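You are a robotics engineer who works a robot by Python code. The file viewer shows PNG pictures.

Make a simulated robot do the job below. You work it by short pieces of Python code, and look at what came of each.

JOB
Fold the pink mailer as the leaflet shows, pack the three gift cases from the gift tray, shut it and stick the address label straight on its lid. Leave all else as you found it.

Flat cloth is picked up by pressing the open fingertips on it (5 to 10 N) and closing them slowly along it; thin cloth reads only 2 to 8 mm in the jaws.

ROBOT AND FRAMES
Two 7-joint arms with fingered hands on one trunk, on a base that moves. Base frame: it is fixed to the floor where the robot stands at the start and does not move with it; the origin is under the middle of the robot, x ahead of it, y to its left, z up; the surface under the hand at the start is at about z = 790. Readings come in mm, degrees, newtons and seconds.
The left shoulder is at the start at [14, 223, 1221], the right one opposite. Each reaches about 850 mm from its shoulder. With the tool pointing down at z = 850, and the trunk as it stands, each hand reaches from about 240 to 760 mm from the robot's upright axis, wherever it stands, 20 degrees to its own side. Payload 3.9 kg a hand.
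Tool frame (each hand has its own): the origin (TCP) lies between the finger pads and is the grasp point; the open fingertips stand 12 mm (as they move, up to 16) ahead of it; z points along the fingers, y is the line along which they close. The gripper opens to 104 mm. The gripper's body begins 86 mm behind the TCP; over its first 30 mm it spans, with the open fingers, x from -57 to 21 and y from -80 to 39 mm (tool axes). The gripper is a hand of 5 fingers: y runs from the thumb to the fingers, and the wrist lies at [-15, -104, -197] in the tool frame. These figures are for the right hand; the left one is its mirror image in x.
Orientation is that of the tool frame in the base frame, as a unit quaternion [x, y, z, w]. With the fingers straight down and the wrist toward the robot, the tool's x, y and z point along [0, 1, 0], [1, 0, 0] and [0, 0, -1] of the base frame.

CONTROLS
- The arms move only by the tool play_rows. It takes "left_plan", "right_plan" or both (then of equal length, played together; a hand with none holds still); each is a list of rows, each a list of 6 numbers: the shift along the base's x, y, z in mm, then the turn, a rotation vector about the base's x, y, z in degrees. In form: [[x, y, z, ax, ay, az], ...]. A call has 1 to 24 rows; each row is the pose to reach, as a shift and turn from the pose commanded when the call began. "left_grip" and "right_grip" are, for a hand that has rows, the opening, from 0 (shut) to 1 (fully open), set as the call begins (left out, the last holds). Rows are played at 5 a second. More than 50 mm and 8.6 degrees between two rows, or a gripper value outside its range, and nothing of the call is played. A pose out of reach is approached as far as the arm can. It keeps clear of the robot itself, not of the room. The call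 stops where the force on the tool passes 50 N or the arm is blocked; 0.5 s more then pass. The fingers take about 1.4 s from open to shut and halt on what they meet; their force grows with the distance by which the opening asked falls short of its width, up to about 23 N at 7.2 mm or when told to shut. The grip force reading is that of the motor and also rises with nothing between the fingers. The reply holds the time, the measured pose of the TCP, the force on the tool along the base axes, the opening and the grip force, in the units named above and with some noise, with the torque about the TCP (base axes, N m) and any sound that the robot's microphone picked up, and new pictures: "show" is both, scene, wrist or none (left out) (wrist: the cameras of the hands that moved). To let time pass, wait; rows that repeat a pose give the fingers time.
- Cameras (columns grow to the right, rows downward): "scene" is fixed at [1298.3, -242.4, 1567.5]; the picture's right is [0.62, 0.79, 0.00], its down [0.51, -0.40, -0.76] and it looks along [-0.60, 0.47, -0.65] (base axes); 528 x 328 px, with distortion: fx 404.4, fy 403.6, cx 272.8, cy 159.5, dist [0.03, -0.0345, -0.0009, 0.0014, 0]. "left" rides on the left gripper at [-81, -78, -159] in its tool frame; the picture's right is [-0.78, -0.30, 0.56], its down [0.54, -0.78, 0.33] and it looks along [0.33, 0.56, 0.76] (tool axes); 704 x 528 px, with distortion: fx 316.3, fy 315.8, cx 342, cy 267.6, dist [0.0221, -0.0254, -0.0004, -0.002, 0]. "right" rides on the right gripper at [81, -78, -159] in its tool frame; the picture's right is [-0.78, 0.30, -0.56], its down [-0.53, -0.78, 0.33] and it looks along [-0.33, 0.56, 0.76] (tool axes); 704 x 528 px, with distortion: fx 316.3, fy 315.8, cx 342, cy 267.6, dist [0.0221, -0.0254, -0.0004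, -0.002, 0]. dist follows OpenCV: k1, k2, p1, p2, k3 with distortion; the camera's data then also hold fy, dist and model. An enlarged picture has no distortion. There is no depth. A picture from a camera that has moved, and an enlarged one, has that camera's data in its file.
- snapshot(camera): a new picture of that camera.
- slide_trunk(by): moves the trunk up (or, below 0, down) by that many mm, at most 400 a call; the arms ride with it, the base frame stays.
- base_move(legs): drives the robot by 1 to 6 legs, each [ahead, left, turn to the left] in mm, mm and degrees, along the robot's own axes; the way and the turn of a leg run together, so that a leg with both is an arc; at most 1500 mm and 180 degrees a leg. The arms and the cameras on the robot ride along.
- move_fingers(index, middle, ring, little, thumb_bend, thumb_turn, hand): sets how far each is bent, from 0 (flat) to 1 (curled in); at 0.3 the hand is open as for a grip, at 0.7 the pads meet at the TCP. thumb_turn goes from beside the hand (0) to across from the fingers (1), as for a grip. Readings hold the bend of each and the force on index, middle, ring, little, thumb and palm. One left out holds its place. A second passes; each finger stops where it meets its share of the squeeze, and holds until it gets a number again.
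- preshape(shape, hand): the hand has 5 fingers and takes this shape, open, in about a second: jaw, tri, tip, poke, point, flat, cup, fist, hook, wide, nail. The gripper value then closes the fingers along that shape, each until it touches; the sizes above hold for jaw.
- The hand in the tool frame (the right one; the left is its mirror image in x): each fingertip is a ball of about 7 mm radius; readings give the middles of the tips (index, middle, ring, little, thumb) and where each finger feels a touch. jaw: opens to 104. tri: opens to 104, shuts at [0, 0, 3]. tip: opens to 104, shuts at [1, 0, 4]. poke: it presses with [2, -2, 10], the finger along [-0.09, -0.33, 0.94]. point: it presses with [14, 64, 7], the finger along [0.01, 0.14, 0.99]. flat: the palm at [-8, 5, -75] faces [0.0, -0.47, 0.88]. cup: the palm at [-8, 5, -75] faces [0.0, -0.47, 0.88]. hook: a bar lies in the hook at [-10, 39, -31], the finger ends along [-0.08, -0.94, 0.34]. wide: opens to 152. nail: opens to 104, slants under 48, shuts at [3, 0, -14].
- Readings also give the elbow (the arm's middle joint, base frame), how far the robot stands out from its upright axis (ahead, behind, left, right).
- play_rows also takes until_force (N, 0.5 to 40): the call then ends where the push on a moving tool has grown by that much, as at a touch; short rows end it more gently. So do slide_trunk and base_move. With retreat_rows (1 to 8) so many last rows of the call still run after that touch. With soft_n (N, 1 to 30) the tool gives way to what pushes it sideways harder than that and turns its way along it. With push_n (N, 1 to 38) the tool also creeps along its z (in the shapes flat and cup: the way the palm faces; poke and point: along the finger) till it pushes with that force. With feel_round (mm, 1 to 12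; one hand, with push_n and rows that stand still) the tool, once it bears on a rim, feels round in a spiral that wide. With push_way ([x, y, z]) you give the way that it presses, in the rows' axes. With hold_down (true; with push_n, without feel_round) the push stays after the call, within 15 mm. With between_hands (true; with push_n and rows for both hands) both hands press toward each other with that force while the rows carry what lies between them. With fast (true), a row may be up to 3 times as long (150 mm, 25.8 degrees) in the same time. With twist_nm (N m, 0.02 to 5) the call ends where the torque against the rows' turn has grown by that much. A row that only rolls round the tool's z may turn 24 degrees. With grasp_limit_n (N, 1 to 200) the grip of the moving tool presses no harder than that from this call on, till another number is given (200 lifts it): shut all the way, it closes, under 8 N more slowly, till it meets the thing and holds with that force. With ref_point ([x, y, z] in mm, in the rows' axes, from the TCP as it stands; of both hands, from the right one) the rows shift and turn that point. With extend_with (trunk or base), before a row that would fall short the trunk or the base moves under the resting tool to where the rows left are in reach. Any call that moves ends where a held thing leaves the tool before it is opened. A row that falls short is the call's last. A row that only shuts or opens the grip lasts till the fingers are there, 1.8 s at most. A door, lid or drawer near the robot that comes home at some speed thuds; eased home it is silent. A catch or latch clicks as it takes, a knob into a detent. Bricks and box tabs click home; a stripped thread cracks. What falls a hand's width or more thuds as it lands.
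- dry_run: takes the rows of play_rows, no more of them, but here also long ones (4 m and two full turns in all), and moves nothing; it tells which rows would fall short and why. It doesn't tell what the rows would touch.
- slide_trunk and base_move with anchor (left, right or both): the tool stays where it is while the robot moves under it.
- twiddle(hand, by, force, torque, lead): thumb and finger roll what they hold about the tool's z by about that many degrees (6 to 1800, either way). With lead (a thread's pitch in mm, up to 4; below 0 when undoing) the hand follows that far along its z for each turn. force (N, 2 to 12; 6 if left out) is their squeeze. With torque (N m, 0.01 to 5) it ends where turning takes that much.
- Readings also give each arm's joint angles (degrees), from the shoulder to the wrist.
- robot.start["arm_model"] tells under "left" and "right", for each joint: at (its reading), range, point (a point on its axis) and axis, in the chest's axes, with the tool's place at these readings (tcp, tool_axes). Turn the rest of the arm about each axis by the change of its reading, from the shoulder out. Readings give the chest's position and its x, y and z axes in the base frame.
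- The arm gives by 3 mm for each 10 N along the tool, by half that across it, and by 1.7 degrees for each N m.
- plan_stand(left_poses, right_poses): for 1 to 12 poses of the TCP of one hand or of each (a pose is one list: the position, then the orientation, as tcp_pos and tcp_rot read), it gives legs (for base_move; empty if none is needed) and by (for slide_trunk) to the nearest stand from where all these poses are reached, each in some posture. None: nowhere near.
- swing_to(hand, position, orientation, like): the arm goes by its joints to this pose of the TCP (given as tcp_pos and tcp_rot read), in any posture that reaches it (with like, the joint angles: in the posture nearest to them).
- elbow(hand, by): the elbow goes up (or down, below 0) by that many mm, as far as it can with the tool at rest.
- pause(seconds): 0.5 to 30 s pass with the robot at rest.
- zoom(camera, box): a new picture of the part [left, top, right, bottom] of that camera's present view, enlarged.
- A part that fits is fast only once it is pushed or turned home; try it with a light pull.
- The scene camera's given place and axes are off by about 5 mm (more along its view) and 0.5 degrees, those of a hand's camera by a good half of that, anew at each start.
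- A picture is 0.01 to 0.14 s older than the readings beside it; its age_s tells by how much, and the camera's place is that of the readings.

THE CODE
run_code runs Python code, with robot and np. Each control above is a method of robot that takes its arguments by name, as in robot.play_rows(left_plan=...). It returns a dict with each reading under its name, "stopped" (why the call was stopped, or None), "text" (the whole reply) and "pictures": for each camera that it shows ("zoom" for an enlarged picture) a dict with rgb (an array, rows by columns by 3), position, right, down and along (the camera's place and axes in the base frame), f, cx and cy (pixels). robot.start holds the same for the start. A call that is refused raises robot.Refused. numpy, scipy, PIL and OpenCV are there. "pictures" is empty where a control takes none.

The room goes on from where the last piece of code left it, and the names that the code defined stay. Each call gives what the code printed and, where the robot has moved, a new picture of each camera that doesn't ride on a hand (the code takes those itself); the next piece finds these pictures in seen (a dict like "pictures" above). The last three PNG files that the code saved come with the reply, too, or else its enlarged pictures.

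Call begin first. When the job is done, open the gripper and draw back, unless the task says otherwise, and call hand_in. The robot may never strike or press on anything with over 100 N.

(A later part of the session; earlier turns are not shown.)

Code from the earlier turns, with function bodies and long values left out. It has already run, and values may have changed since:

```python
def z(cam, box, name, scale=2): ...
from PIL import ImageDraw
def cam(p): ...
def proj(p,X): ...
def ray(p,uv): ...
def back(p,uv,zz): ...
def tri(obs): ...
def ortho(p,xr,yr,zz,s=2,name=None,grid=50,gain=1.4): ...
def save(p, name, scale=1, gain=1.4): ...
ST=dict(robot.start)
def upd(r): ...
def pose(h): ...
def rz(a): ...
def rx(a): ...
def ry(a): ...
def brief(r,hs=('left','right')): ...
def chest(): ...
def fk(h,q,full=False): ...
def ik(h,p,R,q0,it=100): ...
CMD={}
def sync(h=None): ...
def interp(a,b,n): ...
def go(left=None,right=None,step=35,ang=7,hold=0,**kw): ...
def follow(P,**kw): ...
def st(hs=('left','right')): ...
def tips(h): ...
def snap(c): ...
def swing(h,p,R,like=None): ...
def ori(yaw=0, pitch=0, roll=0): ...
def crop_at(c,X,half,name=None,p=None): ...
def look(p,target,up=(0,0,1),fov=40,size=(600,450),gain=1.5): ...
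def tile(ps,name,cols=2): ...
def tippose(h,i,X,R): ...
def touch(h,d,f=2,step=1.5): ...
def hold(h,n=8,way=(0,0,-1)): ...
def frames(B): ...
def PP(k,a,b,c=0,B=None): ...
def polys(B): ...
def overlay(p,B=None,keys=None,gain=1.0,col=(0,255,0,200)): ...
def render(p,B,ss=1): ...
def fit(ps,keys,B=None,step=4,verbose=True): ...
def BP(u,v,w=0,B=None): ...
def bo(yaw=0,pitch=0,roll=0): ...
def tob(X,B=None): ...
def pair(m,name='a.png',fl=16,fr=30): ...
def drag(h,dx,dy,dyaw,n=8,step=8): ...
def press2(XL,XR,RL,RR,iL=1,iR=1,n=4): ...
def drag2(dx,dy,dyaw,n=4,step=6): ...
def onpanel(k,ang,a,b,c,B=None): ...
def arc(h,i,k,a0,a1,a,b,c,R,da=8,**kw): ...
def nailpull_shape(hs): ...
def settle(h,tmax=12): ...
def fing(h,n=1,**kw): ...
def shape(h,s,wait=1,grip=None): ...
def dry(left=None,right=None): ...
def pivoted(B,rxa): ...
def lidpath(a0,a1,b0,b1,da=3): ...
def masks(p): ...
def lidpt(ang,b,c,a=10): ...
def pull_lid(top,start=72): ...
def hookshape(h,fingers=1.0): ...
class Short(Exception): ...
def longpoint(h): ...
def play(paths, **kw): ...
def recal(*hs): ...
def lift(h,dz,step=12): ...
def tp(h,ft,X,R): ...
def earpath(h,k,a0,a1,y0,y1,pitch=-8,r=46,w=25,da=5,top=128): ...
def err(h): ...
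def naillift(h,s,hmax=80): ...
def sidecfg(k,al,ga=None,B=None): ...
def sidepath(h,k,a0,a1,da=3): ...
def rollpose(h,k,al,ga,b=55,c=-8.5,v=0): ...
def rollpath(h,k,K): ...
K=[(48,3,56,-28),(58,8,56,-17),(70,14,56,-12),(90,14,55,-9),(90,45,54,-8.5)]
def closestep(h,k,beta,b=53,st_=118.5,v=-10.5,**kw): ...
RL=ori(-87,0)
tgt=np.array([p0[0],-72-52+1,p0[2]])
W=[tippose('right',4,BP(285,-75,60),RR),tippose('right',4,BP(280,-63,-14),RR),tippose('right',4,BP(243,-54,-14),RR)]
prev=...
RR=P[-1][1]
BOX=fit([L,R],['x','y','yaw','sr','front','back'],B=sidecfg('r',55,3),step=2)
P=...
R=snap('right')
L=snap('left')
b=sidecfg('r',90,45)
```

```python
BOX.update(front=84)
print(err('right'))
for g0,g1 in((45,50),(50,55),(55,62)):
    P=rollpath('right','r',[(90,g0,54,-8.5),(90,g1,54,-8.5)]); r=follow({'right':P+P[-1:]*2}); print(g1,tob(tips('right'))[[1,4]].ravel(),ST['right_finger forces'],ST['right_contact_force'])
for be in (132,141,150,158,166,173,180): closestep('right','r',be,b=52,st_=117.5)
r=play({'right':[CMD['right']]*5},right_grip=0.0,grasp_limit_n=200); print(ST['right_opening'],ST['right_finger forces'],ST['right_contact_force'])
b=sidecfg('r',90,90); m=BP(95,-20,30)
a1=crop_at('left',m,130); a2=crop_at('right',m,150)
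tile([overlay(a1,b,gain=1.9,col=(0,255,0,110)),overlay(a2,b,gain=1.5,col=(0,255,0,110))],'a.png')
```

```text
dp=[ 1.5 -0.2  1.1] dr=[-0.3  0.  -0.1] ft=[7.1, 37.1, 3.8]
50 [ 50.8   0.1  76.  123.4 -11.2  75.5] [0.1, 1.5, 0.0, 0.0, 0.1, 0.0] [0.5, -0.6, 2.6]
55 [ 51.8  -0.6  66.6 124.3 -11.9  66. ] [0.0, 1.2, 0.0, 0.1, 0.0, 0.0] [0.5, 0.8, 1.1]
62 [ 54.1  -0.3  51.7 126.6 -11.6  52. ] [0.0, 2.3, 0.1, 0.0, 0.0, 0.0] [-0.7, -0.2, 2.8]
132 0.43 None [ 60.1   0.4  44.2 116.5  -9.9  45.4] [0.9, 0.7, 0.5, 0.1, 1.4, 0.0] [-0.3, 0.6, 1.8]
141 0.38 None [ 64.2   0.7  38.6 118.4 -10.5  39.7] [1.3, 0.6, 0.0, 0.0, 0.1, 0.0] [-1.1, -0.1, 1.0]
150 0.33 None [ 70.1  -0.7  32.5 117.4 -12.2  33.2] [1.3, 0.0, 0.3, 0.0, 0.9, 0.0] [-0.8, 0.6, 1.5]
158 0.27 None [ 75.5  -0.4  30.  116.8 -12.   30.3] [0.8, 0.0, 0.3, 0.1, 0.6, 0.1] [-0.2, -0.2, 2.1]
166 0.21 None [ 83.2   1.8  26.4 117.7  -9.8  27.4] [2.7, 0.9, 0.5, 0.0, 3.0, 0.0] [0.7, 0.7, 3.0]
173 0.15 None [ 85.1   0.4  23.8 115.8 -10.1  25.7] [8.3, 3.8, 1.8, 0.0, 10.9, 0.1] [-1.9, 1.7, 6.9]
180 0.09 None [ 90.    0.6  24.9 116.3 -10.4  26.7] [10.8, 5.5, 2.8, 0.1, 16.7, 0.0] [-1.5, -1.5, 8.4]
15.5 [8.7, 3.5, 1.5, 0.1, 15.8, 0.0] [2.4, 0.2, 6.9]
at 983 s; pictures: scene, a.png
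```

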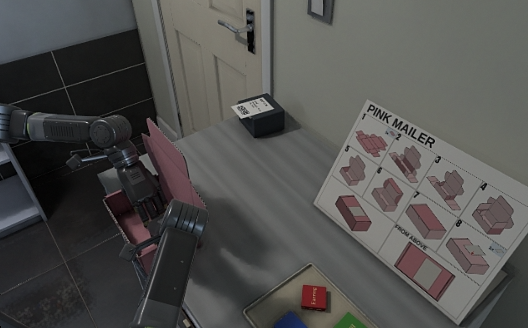

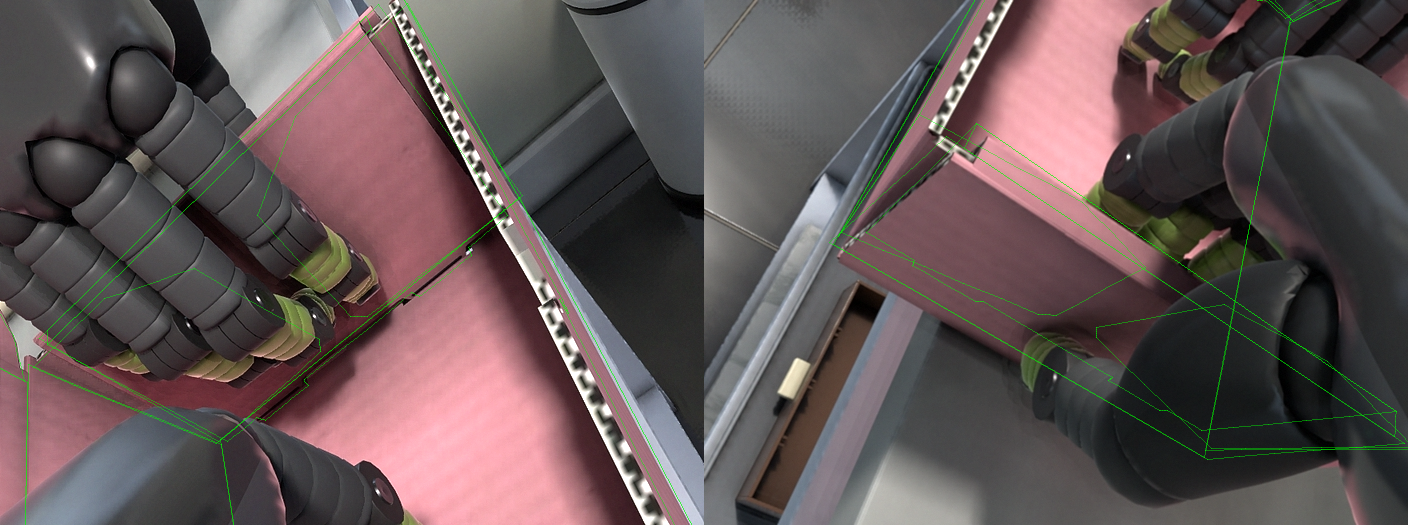

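```python
p,R_=CMD['right']
for dz in (2,4,6,8):
    r=play({'right':[(p+[0,0,dz],R_)]*4}); print(dz,ST['right_opening'],ST['right_finger forces'],ST['right_contact_force'],tob(tips('right'))[[1,4]].ravel())
    if ST['right_opening']<10.5 or ST['right_contact_force'][2]<-3: break
a1=crop_at('left',BP(100,-30,5),58); a2=crop_at('right',BP(105,-60,68),70)
tile([overlay(a1,keys=['x'],gain=2.2),overlay(a2,keys=['x'],gain=1.5)],'a.png')
```

```text
2 14.1 [8.5, 4.4, 1.8, 0.5, 16.6, 0.0] [1.7, -0.9, 3.8] [ 95.1   0.3  25.7 114.4 -10.7  25.4]
4 12.3 [9.4, 4.2, 1.4, 1.7, 16.9, 0.0] [0.6, 0.9, 0.9] [ 95.9   1.1  24.6 115.8 -10.3  24.4]
6 11.6 [8.8, 4.0, 1.3, 1.7, 15.5, 0.0] [-0.6, 0.6, -0.1] [ 95.2   0.5  27.8 115.1 -10.9  27.6]
8 11.5 [8.6, 4.0, 1.3, 1.7, 15.5, 0.1] [-0.6, -0.6, -0.4] [ 94.6   1.7  28.6 114.5  -9.6  28.4]
at 987 s; pictures: scene, a.png
```

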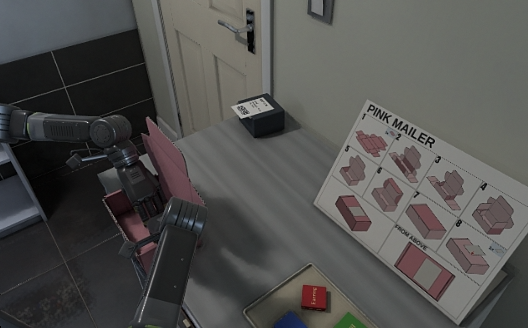

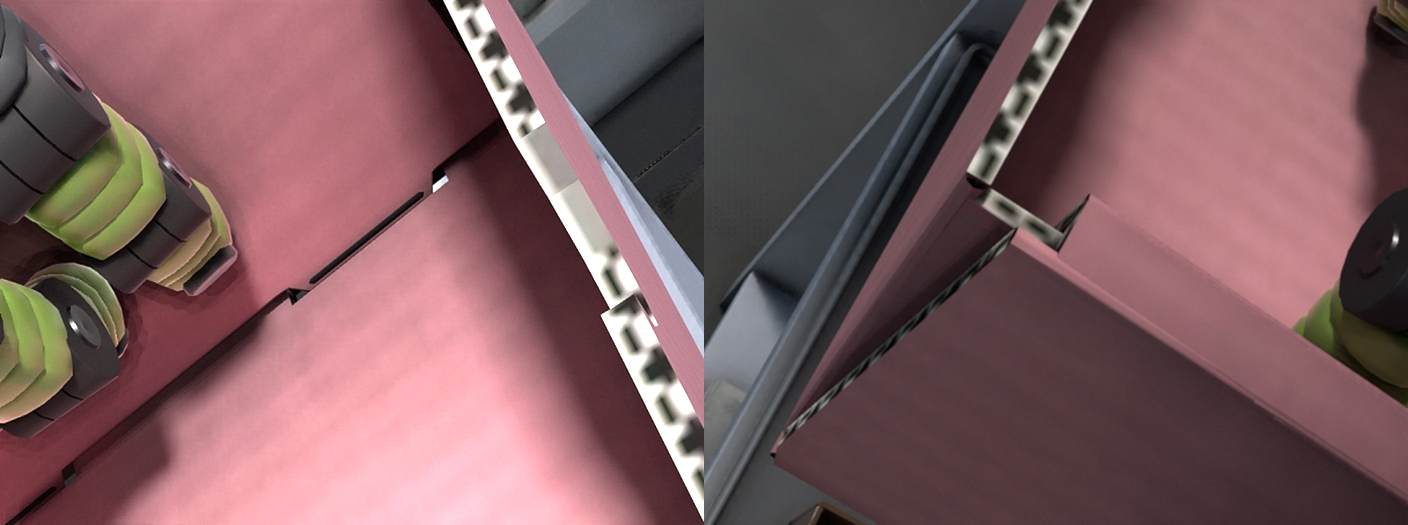

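```python
r=play({'right':[(p+[0,0,4.5],R_)]*3})
lift('left',105,step=15)
go(left=(BP(-70,-60,135),bo(-60,0)))
print(ST['right_contact_force'])
p,R_=CMD['right']; go(right=(p+[0,62,0],R_),step=6,hold=2); print(ST['right_opening'],ST['right_finger forces'],ST['right_contact_force'])
shape('left','point'); print(ST['left_fingertips'])
R=snap('right'); L=snap('left'); BOX=fit([L,R],['x','y','yaw','back'],B=sidecfg('r',90,90,dict(BOX,y=BOX['y']+62)),step=2)
r=play({'right':[CMD['right']]*5},right_grip=0.0,grasp_limit_n=12); print(ST['right_opening'],ST['right_finger forces'],tob(tips('right'))[[0,1,4]].ravel())
RL=bo(-25,0); FPL=np.array(ST['left_fingertips'][0])
W=[tp('left',FPL,BP(60,-70,130),bo(-35,0)),tp('left',FPL,BP(104,-55,100),RL),tp('left',FPL,BP(104,-50,86),RL)]
dry(left=W)
for w in W: go(left=w,step=20,hold=1)
recal('left'); go(left=tippose('left',0,BP(104,-50,86),RL),hold=2)
r=touch('left',[0,0,-14],2,0.8); print(r['stopped'] is not None,tob(tips('left')[0]),ST['left_finger forces'])
m=BP(105,-55,72); a1=crop_at('left',m,80); a2=crop_at('right',m,80)
tile([overlay(a1,keys=['x'],gain=1.5),overlay(a2,keys=['x'],gain=1.5)],'a.png')
```

```text
[-0.1, 0.4, 0.1]
6.3 [11.1, 5.0, 1.2, 1.0, 17.5, 0.1] [-0.6, -0.2, 1.4]
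[[-13.5, 62.9, 1.1], [10.1, -6.5, -58.0], [25.3, -9.4, -62.6], [37.2, -9.7, -66.6], [-17.8, 30.8, -27.1]]
{'x': 614.4, 'y': -4.2, 'yaw': -3.4, 'back': 83.1} 9148
8.0 [5.6, 2.1, 1.3, 0.7, 9.0, 0.0] [ 95.5 -19.2  24.4  95.   -4.1  25.3 115.5 -13.7  26.9]
every row is in reach
left fingertips at the last pose, as now bent (base frame): [[715.0, -60.0, 878.0], [661.0, -110.0, 936.0], [647.0, -105.0, 940.0], [636.0, -100.0, 945.0], [704.0, -90.0, 905.0]]
True [106.  -51.1  77.3] [1.7, 0.0, 0.1, 0.1, 0.0, 0.0]
at 1014 s; pictures: scene, a.png
```

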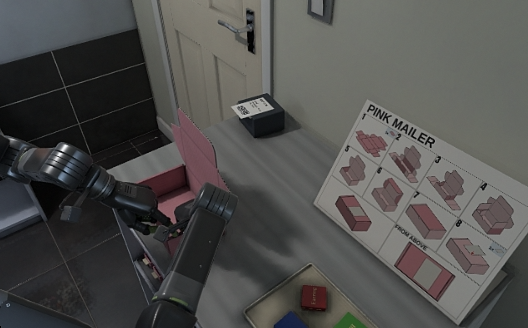

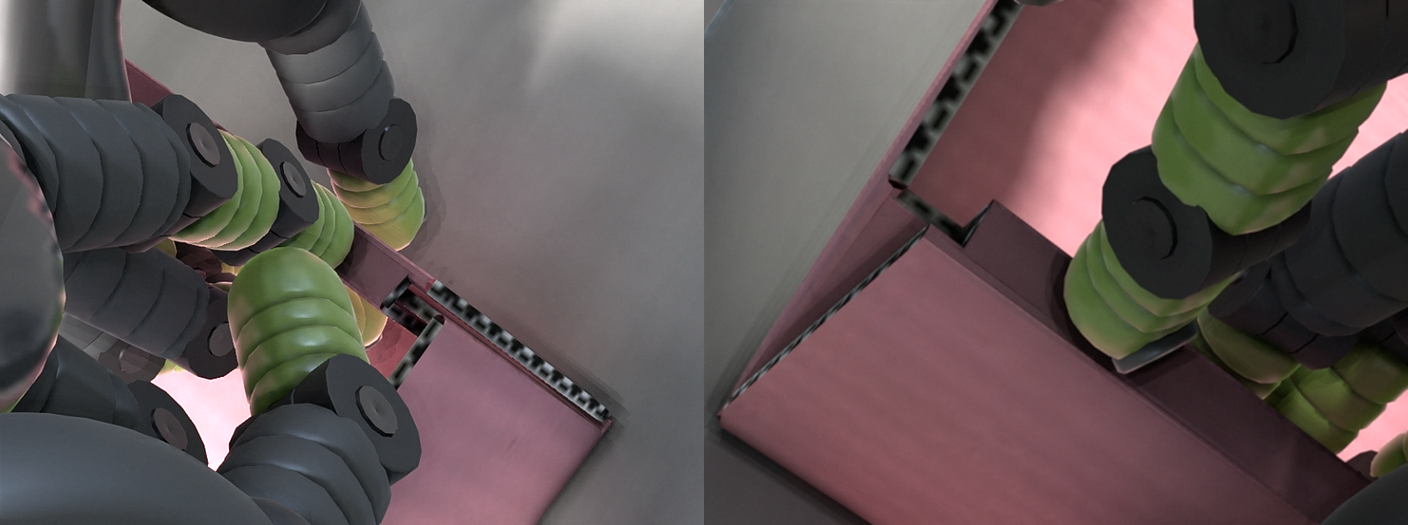

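```python
p,R_=CMD['left']
r=play({'left':[(p+[0,0,2],R_),(p+[-2,0,2],R_),(p+[-2,0,1],R_)]}); p=p+[-2,0,0]
for dz in (2,4,6,8,10,12,14,16,18,20):
    r=play({'left':[(p+[0,0,-dz],R_)]*3}); print(dz,tob(tips('left')[0]),ST['left_finger forces'][0],ST['left_contact_force'],ST['right_opening'],ST['right_contact_force'])
    if ST['left_contact_force'][2]>23 or 'click' in r['text']: break
m=BP(105,-55,72); a1=crop_at('left',m,80); a2=crop_at('right',m,80)
tile([overlay(a1,keys=['x'],gain=1.5),overlay(a2,keys=['x'],gain=1.5)],'a.png')
```

```text
2 [103.9 -48.6  76.6] 2.8 [-0.9, -0.1, 3.5] 7.6 [0.4, 0.7, 0.5]
  >> heard: click, click
4 [103.2 -48.7  75.8] 5.2 [-0.3, -0.4, 5.1] 7.6 [1.0, 1.1, -0.1]
at 1017 s; pictures: scene, a.png
```

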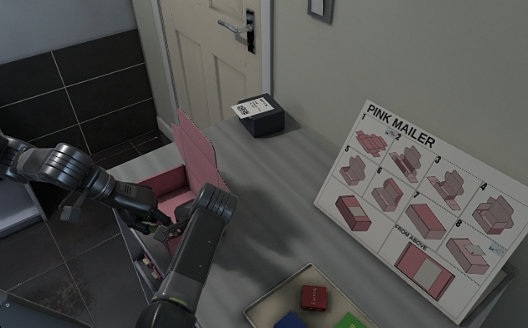

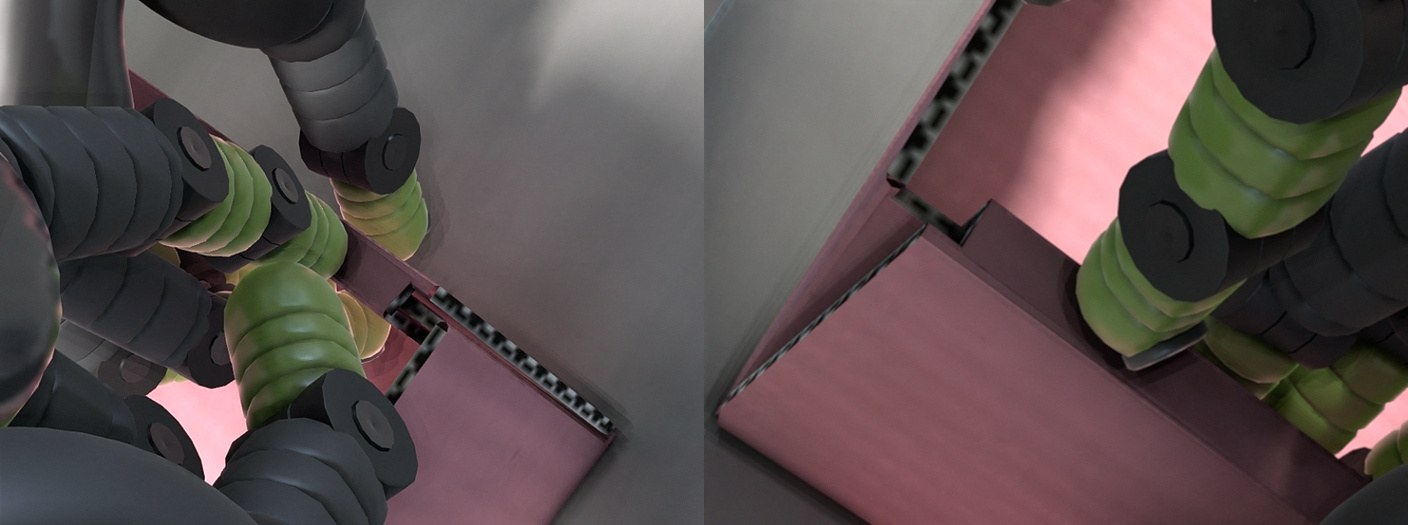

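```python
for dz in (7,10): r=play({'left':[(p+[0,0,-dz],R_)]*3}); print(ST['left_contact_force'])
go(left=(p+[0,0,12],R_),step=6)
go(left=tp('left',FPL,BP(40,-90,135),bo(-35,0)),step=25)
go(left=(BP(-190,-50,160),bo(-60,0)))
p,R_=CMD['right']; c=BP(0,0)
go(right=(c+rz(3.4).apply(p-c),rz(3.4)*R_),step=3,ang=1,hold=1); BOX['yaw']=0
p,R_=CMD['right']
r=play({'right':[(p,R_)]*5},right_grip=0.35,grasp_limit_n=200); print(ST['right_finger forces'])
go(right=(p+[0,0,90],R_),step=15)
go(right=(BP(190,-50,160),bo(60,0)),hold=2)
R=snap('right'); L=snap('left'); BOX=fit([L,R],['x','y','yaw','front','back','lid'],step=2)
tile([overlay(L,gain=1.3,col=(0,255,0,110)),overlay(R,gain=1.3,col=(0,255,0,110))],'a.png')
tile([overlay(crop_at('left',BP(100,0,30),70),keys=['x'],gain=2),overlay(crop_at('right',BP(-100,0,30),70),keys=['x'],gain=2)],'b.png')
```

```text
[-0.3, -0.6, 9.6]
[-1.2, -1.7, 13.0]
[0.1, 0.0, 0.0, 0.0, 0.0, 0.0]
{'x': 615.6, 'y': -2.1, 'yaw': -1.7, 'front': 85.1, 'back': 84.1, 'lid': 7.0} 4242
at 1030 s; pictures: scene, a.png, b.png
```

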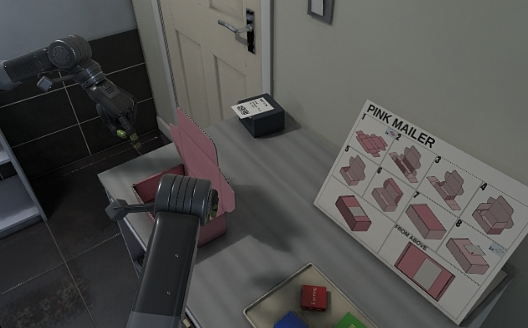

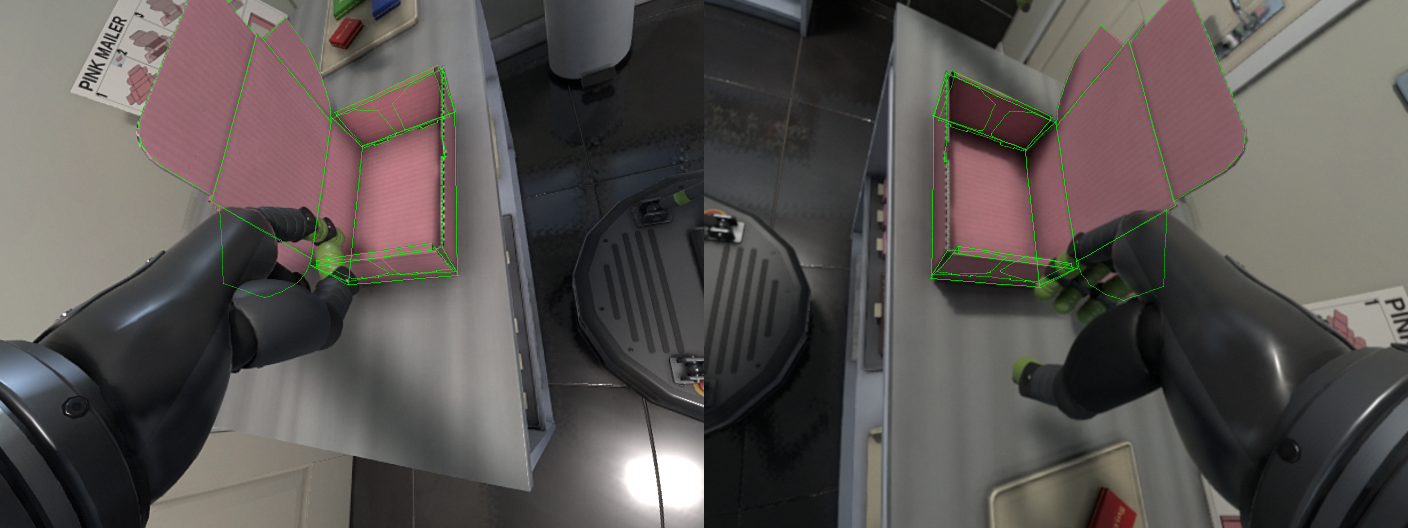

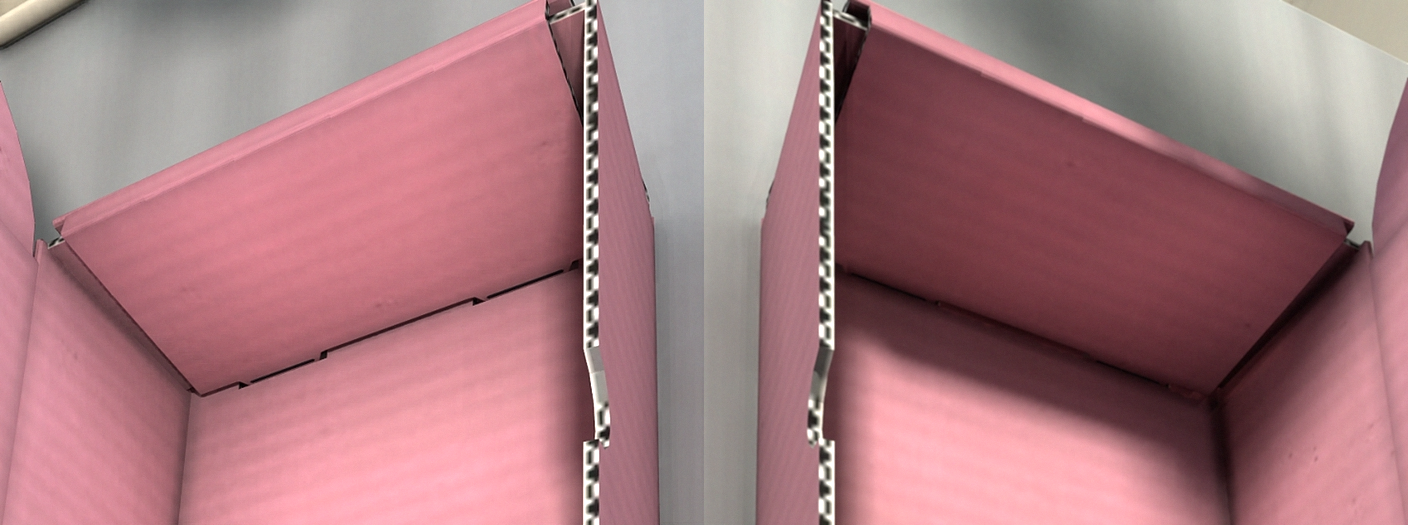

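```python
shape('right','jaw',grip=1.0)
go(right=([960,-60,960],ori(20,0)),hold=2)
go(right=([1150,-40,960],ori(15,0)),hold=3)
T1=crop_at('right',[1060,70,810],150); save(T1,'a.png')
go(right=([1210,60,940],ori(40,0)),hold=3); st('right')
T2=crop_at('right',[1060,70,810],170); save(T2,'b.png')
I1=ortho(T1,(900,1230),(-60,200),815,2,grid=20,gain=1.5); I2=ortho(T2,(900,1230),(-60,200),815,2,grid=20,gain=1.5); tile([I1,I2],'c.png')
```

```text
right: p=[1209.7   60.   943.3] ypr=[40.   0.2  0.4] F=[ 0.1  0.1 -0.2] op=98.0 ff=[0.0, 0.0, 0.0, 0.1, 0.1, 0.0] q=[ 63  54 -28  29  85 -83 -76] elb=[1100 -250 1143]
at 1039 s; pictures: scene, a.png, b.png, c.png
```

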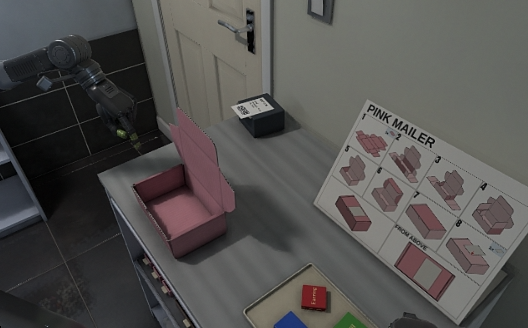

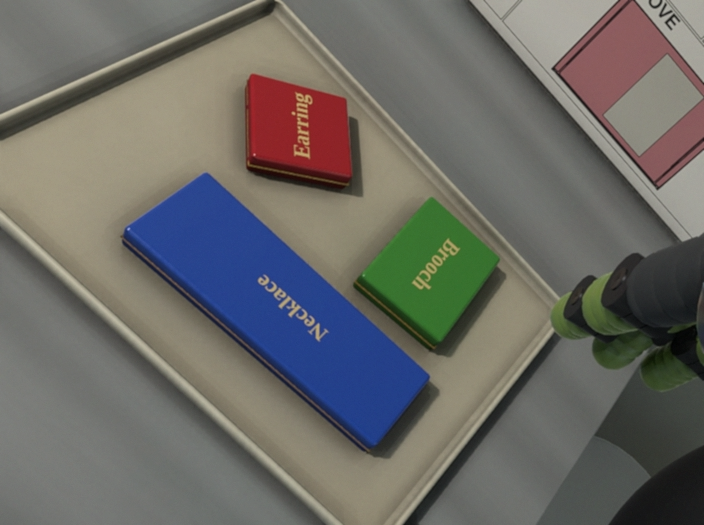

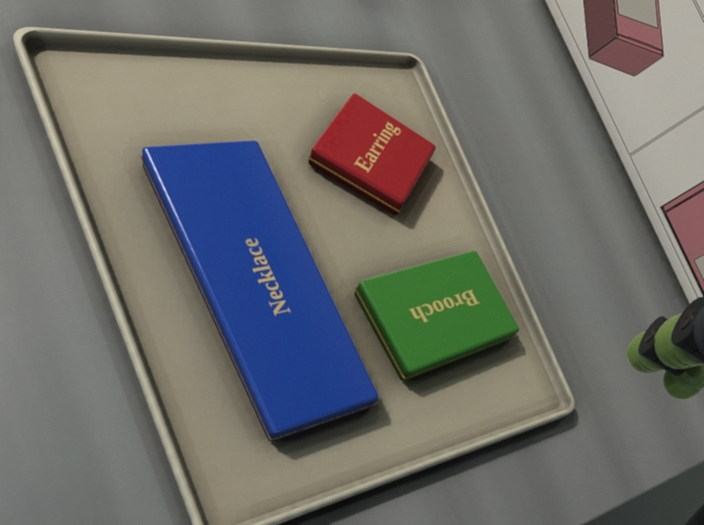

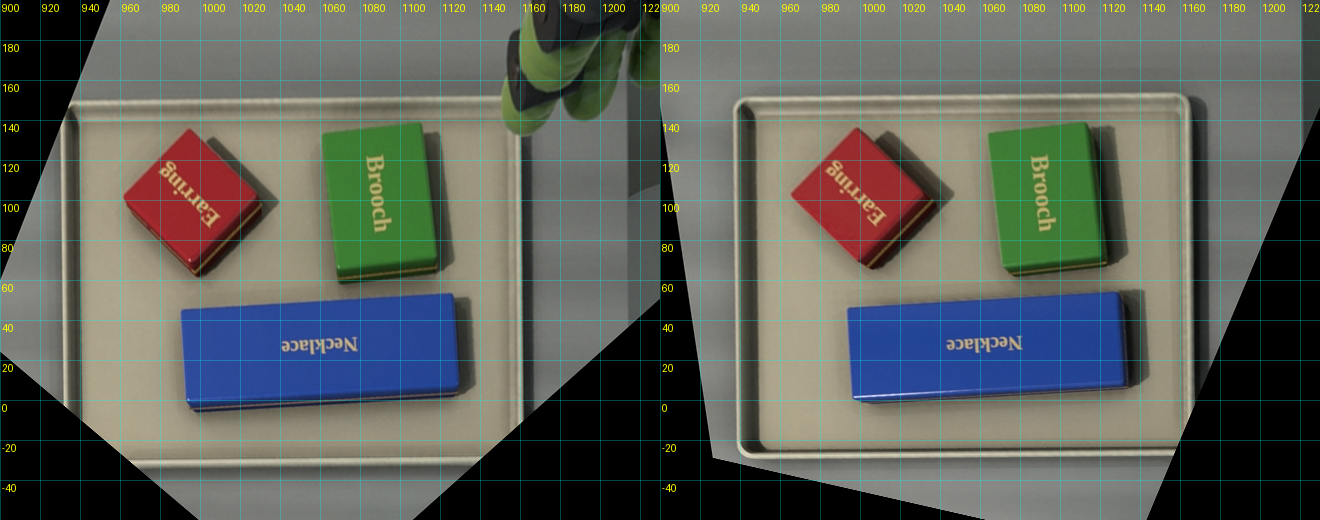

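```python
C={'red':([(250,74),(347,96),(353,178),(247,162)],[(356,93),(436,146),(401,205),(312,150)]),
   'green':([(431,197),(500,258),(439,343),(357,277)],[(477,251),(520,329),(407,374),(359,281)]),
   'blue':([(207,172),(430,375),(373,447),(125,229)],[(258,141),(378,399),(273,436),(143,148)])}
CASE={}
for k,(A,B_) in C.items():
    X=np.array([tri([(T1,a),(T2,b)])[0] for a,b in zip(A,B_)]); E_=np.roll(X,-1,0)-X
    print(k,X.mean(0),'z',X[:,2],'sides',np.linalg.norm(E_[:,:2],axis=1),'ang',np.degrees(np.arctan2(E_[:,1],E_[:,0])))
    CASE[k]=X
S=crop_at('scene',[1020,80,810],60)
I=overlay(S,keys=['x'],gain=1.5); D=ImageDraw.Draw(I)
for k,X in CASE.items():
    uv=proj(S,X); D.line([tuple(u) for u in uv]+[tuple(uv[0])],fill=(255,255,0))
I.save('a.png')
```

```text
red [992.3 108.3 805.9] z [804.7 807.6 809.  802.4] sides [48.8 51.6 49.9 49.5] ang [  43.8  -44.8 -138.6  134.1]
green [1089.3  107.2  807.4] z [806.9 809.  808.4 805.1] sides [50.6 70.2 52.3 69.8] ang [   5.1  -83.1 -175.3   95.5]
blue [1059.2   29.8  807.5] z [807.9 808.2 806.1 807.7] sides [138.8  47.  139.2  47.2] ang [   3.2  -86.1 -176.7   93.3]
at 1039 s; pictures: a.png
```

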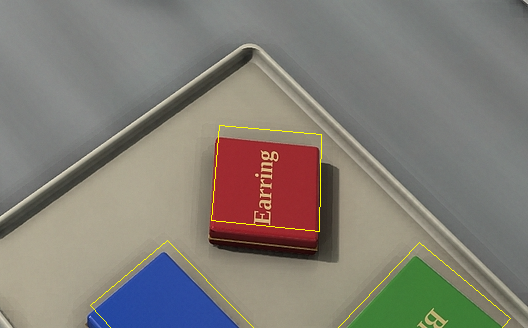

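```python
go(right=([1000,-60,950],ori(15,0)),left=([270,-90,960],ori(-45,0)))
r=upd(robot.base_move(legs=[[0,-180,0]])); print(r['robot x, y, heading'],r['stopped']); recal()
shape('right','tri',grip=0.62); print(ST['right_fingertips'],ST['right_opening'])
go(right=([1140,-20,900],ori(10,0)),hold=3)
T3=crop_at('right',[1060,70,810],170)
L=snap('left'); R=snap('right'); BOX=fit([L,R],['x','y','yaw'],step=2)
tile([ortho(T3,(900,1230),(-60,200),809,2,grid=20,gain=1.5),overlay(L,gain=1.3)],'a.png')
```

```text
[802.5, -449.0, 89.9] None
[[9.0, 39.7, 4.4], [-9.4, 38.6, 4.0], [-25.3, -6.9, -55.2], [-35.9, -8.4, -61.4], [0.5, -40.1, 3.6]] 63.2
{'x': 614.8, 'y': -2.5, 'yaw': -1.7} 9499
at 1051 s; pictures: scene, a.png
```

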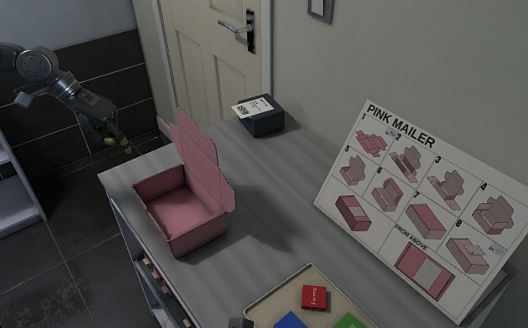

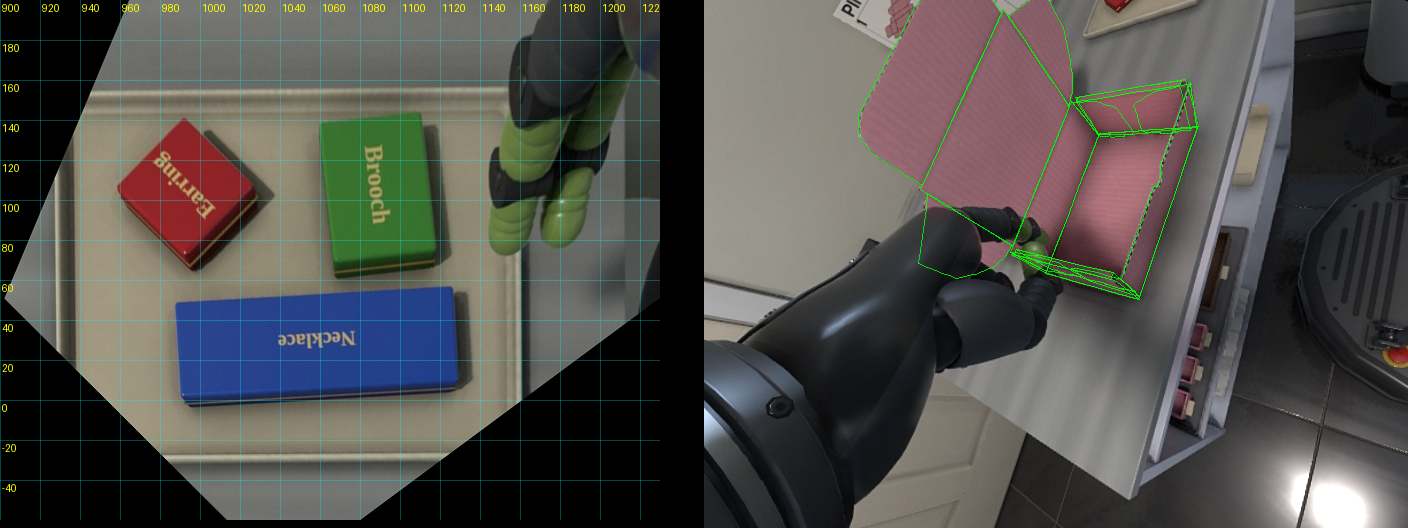

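```python
def grip(h,g,n=5,**kw):
    return play({h:[CMD[h]]*n},**{h+'_grip':g},**kw)
def pick(X,yaw,g0,zt=806.5,lim=10):
    R_=ori(yaw,0); grip('right',g0); settle('right')
    go(right=([X[0],X[1],870],R_)); recal('right')
    go(right=([X[0],X[1],825],R_),step=15,hold=1)
    p,_=CMD['right']; r=touch('right',[0,0,zt-825],2.5,1.5); print('down',r['stopped'],tips('right')[[0,1,4]].ravel(),ST['right_finger forces'])
    if r['stopped']: return False
    grip('right',0.25,8,grasp_limit_n=lim); print(ST['right_opening'],ST['right_finger forces'],tips('right')[[0,1,4]].ravel())
    p,_=CMD['right']; r=go(right=(p+[0,0,30],R_),step=8); r=go(right=(p+[0,0,110],R_),step=20,hold=2); print(ST['right_opening'],ST['right_finger forces'],ST['right_contact_force'])
    return True
pick([1047,28.5],3.2,0.57)
save(snap('right'),'a.png')
```

```text
down None [1039.2   63.8  804.1 1057.2   64.6  804.  1052.6   -9.9  805.6] [0.0, 0.1, 0.0, 0.1, 0.0, 0.1]
41.6 [5.1, 4.7, 0.0, 0.1, 9.9, 0.0] [1041.2   55.7  804.5 1058.1   56.4  804.2 1052.3   -2.7  805.3]
41.9 [4.9, 4.8, 0.0, 0.0, 9.8, 0.0] [0.0, -0.2, -0.1]
at 1066 s; pictures: scene, a.png
```

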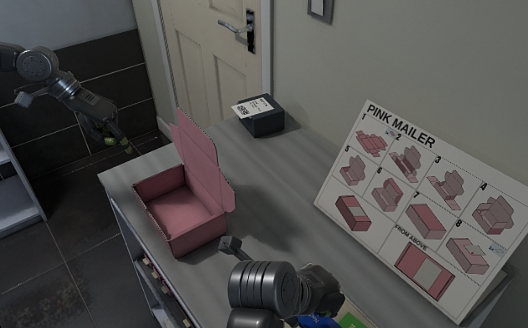

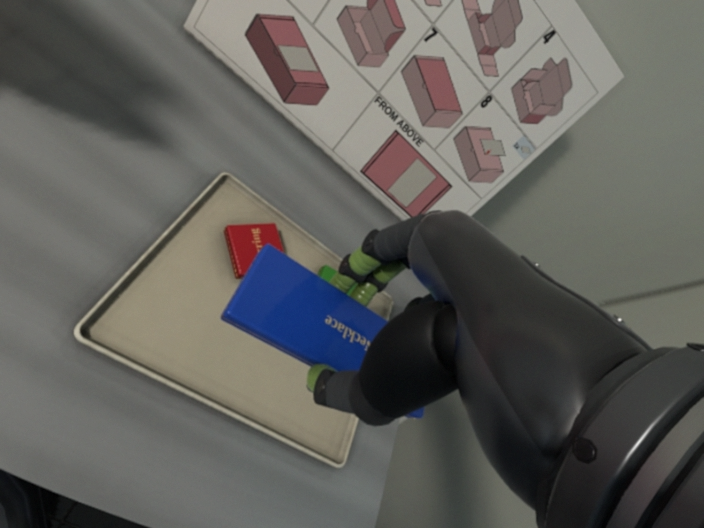

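```python
go(left=([330,-60,960],ori(-45,0)))
def place(u,v,yaw,gopen):
    R_=bo(yaw,0)
    go(right=(BP(u,v,126),R_),step=30,hold=1); 
    go(right=(BP(u,v,26),R_),step=14,hold=1); print(tob(pose('right')[0]),ST['right_contact_force'])
    r=touch('right',[0,0,-18],2,0.8); print(r['stopped'] is not None,tob(pose('right')[0]),ST['right_contact_force'])
    grip('right',gopen,6); print(ST['right_opening'],ST['right_finger forces'])
    return R_
go(right=([850,-10,917],bo(0,0)),step=30)
R_=place(-9,0,0,0.52)
p,_=CMD['right']; go(right=(p+[0,0,28],R_),step=8,hold=1)
R=snap('right'); L=snap('left'); tile([overlay(L,gain=1.3),overlay(R,gain=1.3)],'a.png')
```

```text
[-6.9  2.2 26.8] [-0.2, 0.1, 0.1]
True [-6.8 -0.2 15.4] [-1.2, -0.7, 0.4]
54.1 [0.0, 0.1, 0.0, 0.1, 0.1, 0.0]
at 1082 s; pictures: scene, a.png
```

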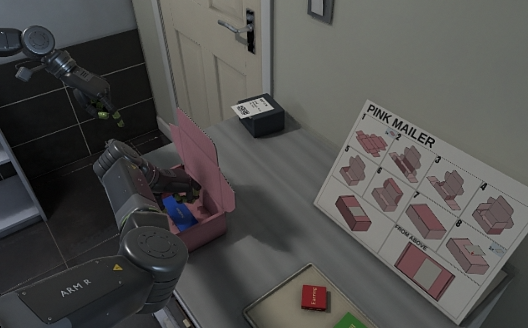

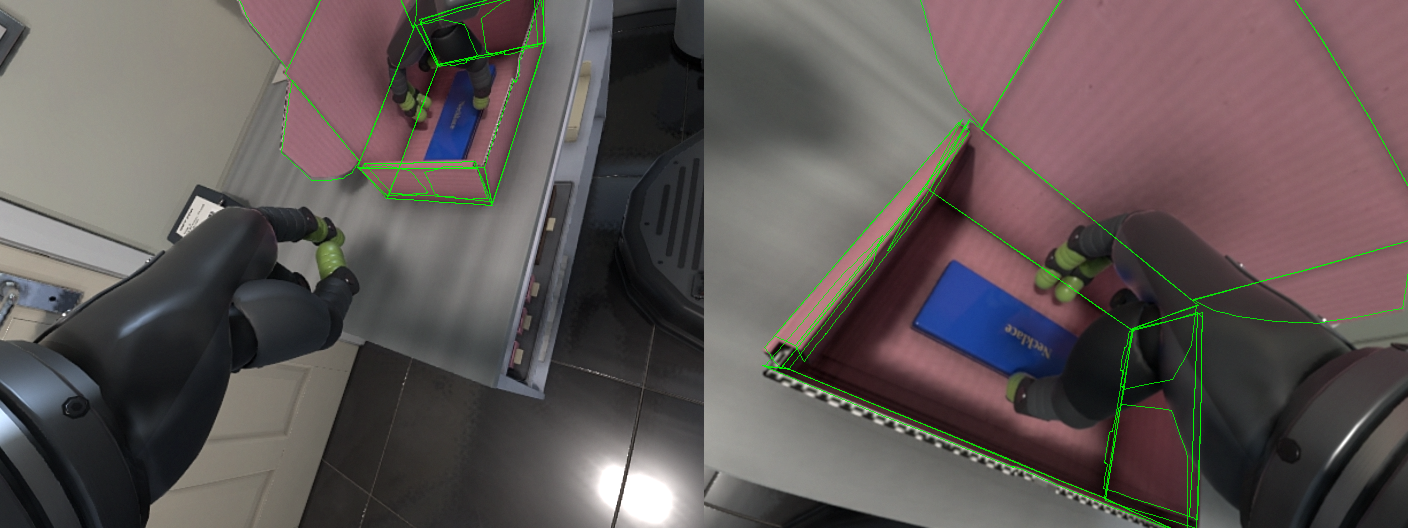

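```python
go(right=(BP(-5,-5,115),R_),step=20)
shape('right','tip',grip=0.65)
R_=bo(90,0); go(right=(BP(0,-39,110),R_),hold=2); recal('right')
R=snap('right'); o=ortho(R,(490,740),(-100,100),808,2,grid=20,gain=1.6)
go(right=(BP(0,-39,16),R_),step=14,hold=2); print(tob(tips('right'))[[0,4]],ST['right_finger forces'])
go(right=(BP(0,9,16),R_),step=4,hold=2); print(tob(tips('right'))[[0,4]],ST['right_finger forces'],ST['right_contact_force'])
go(right=(BP(0,-10,18),R_),step=8); go(right=(BP(0,-20,115),R_),step=20)
go(right=(BP(90,-60,130),bo(40,0)),hold=2)
R=snap('right'); L=snap('left'); BOX=fit([L,R],['x','y','yaw'],step=2)
tile([o,ortho(R,(490,740),(-100,100),808,2,grid=20,gain=1.6)],'a.png')
```

```text
[[-40.4 -37.2  12.9]
 [ 42.9 -36.3  14.6]] [0.1, 0.0, 0.0, 0.0, 0.1, 0.0]
[[-41.3   7.9  12.8]
 [ 42.    8.8  14.5]] [0.0, 0.0, 0.0, 0.0, 0.3, 0.0] [-0.1, 0.2, -0.3]
{'x': 614.6, 'y': -2.4, 'yaw': -1.9} 6514
at 1102 s; pictures: scene, a.png
```

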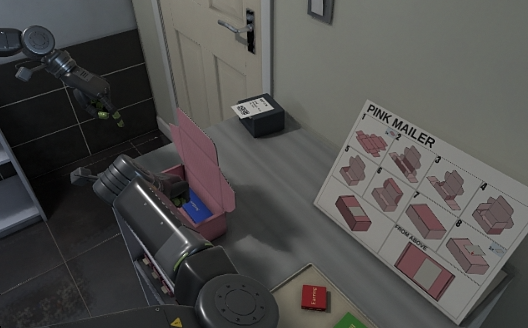

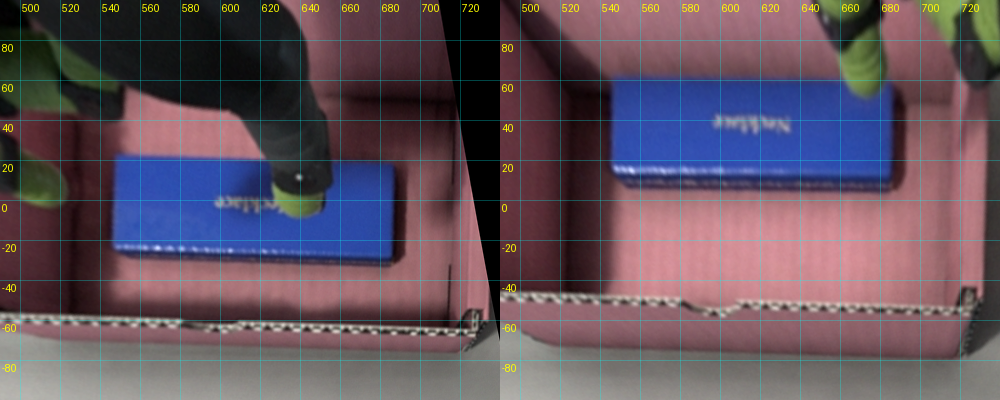

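```python
go(right=([900,-20,920],ori(70,0)))
shape('right','tri',grip=0.62)
dry(right=[([1089,106,870],ori(95.5,0)),([1089,106,806],ori(95.5,0))])
go(right=([1060,80,900],ori(90,0)))
pick([1088.5,106],95.5,0.62)
save(snap('right'),'a.png')
```

```text
right hand would fall short: row 2 (row 2: the arm is stretched; short by 7.0 mm and 0.0 degrees; the last pose is in reach with the trunk moved by -100.0 mm; with extend_with the robot looks for a place from which the rows are in reach)
right fingertips at the last pose, as now bent (base frame): [[1050.0, 93.0, 803.0], [1050.0, 111.0, 803.0], [1094.0, 132.0, 861.0], [1094.0, 143.0, 868.0], [1129.0, 110.0, 803.0]]
  >> right hand out of reach, approached as far as the arm can: row 12 (row 12: the arm is stretched; short by 3.0 mm and 0.0 degrees)
Traceback (most recent call last):
  File "code105", line 6, in <module>
    pick([1088.5,106],95.5,0.62)
    ~~~~^^^^^^^^^^^^^^^^^^^^^^^^
  File "code102", line 8, in pick
    p,_=CMD['right']; r=touch('right',[0,0,zt-825],2.5,1.5); print('down',r['stopped'],tips('right')[[0,1,4]].ravel(),ST['right_finger forces'])
                        ~~~~~^^^^^^^^^^^^^^^^^^^^^^^^^^^^^^
  File "code14", line 12, in touch
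    r=play({h:interp((p,R),(p+np.array(d,float),R),n)},until_force=f)
  File "code63", line 15, in play
    sync(); raise Short('fell short')
            ^^^^^^^^^^^^^^^^^^^^^^^^^
Short: fell short
at 1119 s; pictures: scene
```

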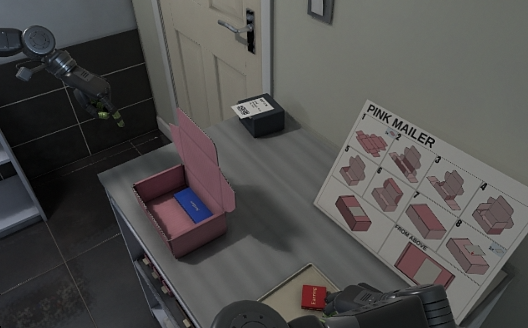

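```python
st('right'); lift('right',60)
r=upd(robot.slide_trunk(by=-70,anchor='both')); recal(); print(r['stopped'],r['chest position'])
pick([1088.5,106],95.5,0.62)
save(snap('right'),'a.png')
```

```text
right: p=[1088.   106.5  809.9] ypr=[95.7  0.2 -0. ] F=[ 0.  -0.3 -0.3] op=63.3 ff=[0.0, 0.1, 0.0, 0.1, 0.0, 0.0] q=[  69   21  -80   11  119  -84 -114] elb=[1123 -148 1110]
None [798.0, -464.2, 1156.7]
down None [1049.2   93.   801.2 1048.6  111.5  801.7 1127.3  109.   802.2] [0.0, 0.5, 0.0, 0.1, 0.0, 0.0]
46.4 [4.3, 5.8, 0.1, 0.1, 9.2, 0.0] [1058.5   94.   801.3 1056.8  112.4  800.6 1118.4  109.   802.7]
46.3 [4.6, 4.5, 0.0, 0.0, 9.1, 0.0] [0.1, 0.6, -0.1]
at 1140 s; pictures: scene, a.png
```

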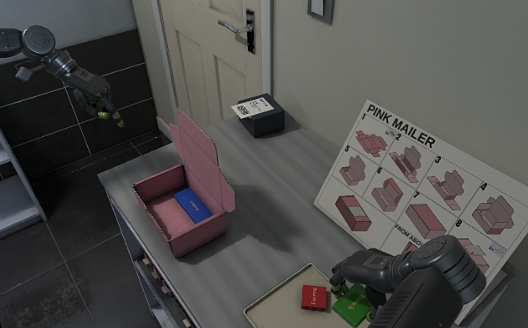

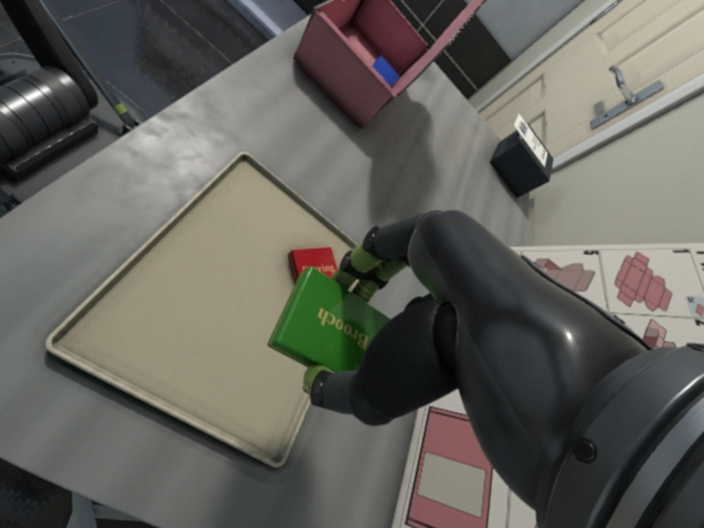

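```python
R=snap('right'); p,R_=pose('right')
X=back(R,[(308,267),(270,343)],p[2]+3.5); Xt=R_.inv().apply(X-p); print(Xt)
off=Xt[:,0].mean()-35   # tool x of the case centre
print(off)
go(right=([900,-20,917],bo(90,0)),step=30)
R_=place(36,-22.5+off,90,0.56)
p,_=CMD['right']; go(right=(p+[0,0,25],R_),step=8); go(right=(p+[0,0,105],R_),step=20)
go(right=(BP(90,-60,130),bo(40,0)),hold=2)
R=snap('right'); L=snap('left'); BOX=fit([L,R],['x','y','yaw'],step=2)
tile([overlay(R,gain=1.4,keys=['x']),ortho(R,(490,740),(-100,100),808,2,grid=20,gain=1.6)],'a.png')
```

```text
[[ 33.4  22.4  -3.5]
 [ 34.9 -28.8  -3.4]]
-0.8191832503381846
[ 34.8 -23.2  27.3] [0.5, 0.0, -0.8]
True [ 35.1 -23.5  14.4] [0.8, 0.6, 0.5]
57.4 [0.0, 0.7, 0.1, 0.0, 0.0, 0.0]
{'x': 615.6, 'y': -0.9, 'yaw': -1.8} 6942
at 1159 s; pictures: scene, a.png
```

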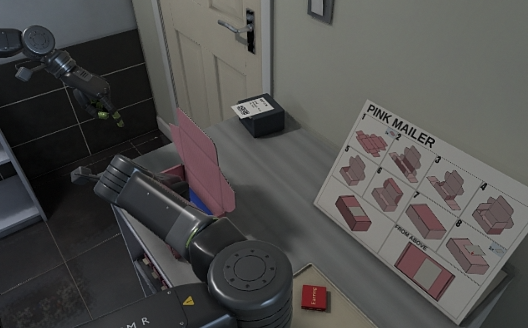

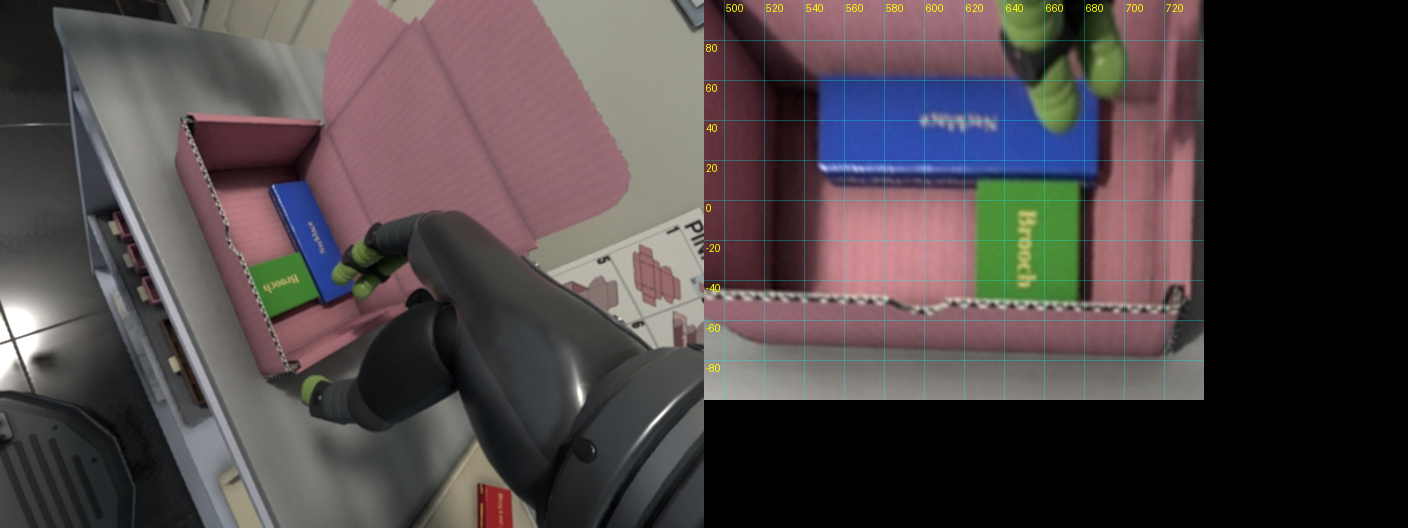

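```python
go(right=([900,-20,920],ori(44,0)))
ok=pick([988.5,103],44,0.585,zt=808)
R=snap('right'); save(R,'b.png')
if ok and ST['right_opening']>35:
    go(right=([800,-25,917],bo(90,0)),step=30)
    R_=place(-39,-22-4,90,0.55)
    p,_=CMD['right']; go(right=(p+[0,0,25],R_),step=8); go(right=(p+[0,0,105],R_),step=20)
    go(right=(BP(110,-50,150),bo(50,0)),hold=2)
    R=snap('right'); L=snap('left'); BOX=fit([L,R],['x','y','yaw','front','back','lid'],step=2)
    tile([overlay(R,gain=1.4,keys=['x']),ortho(R,(490,740),(-100,100),808,2,grid=20,gain=1.6)],'a.png')
```

```text
down None [ 956.5  121.7  804.1  968.9  135.3  804.3 1015.1   74.   805.4] [0.0, 0.0, 0.2, 0.0, 0.0, 0.0]
44.3 [4.9, 4.9, 0.0, 0.0, 9.8, 0.0] [ 962.4  116.6  803.6  974.6  129.   804.2 1009.9   80.7  805. ]
44.7 [4.9, 4.9, 0.1, 0.0, 9.7, 0.0] [-0.4, 0.2, -0.8]
[-39.1 -28.5  25.9] [0.2, 0.6, -0.3]
True [-39.3 -28.5  16.1] [1.8, 0.1, 1.4]
57.5 [0.0, 0.0, 0.0, 0.0, 0.0, 0.0]
{'x': 611.3, 'y': -1.5, 'yaw': -2.6, 'front': 87.0, 'back': 84.1, 'lid': 7.5} 5455
at 1193 s; pictures: scene, b.png, a.png
```

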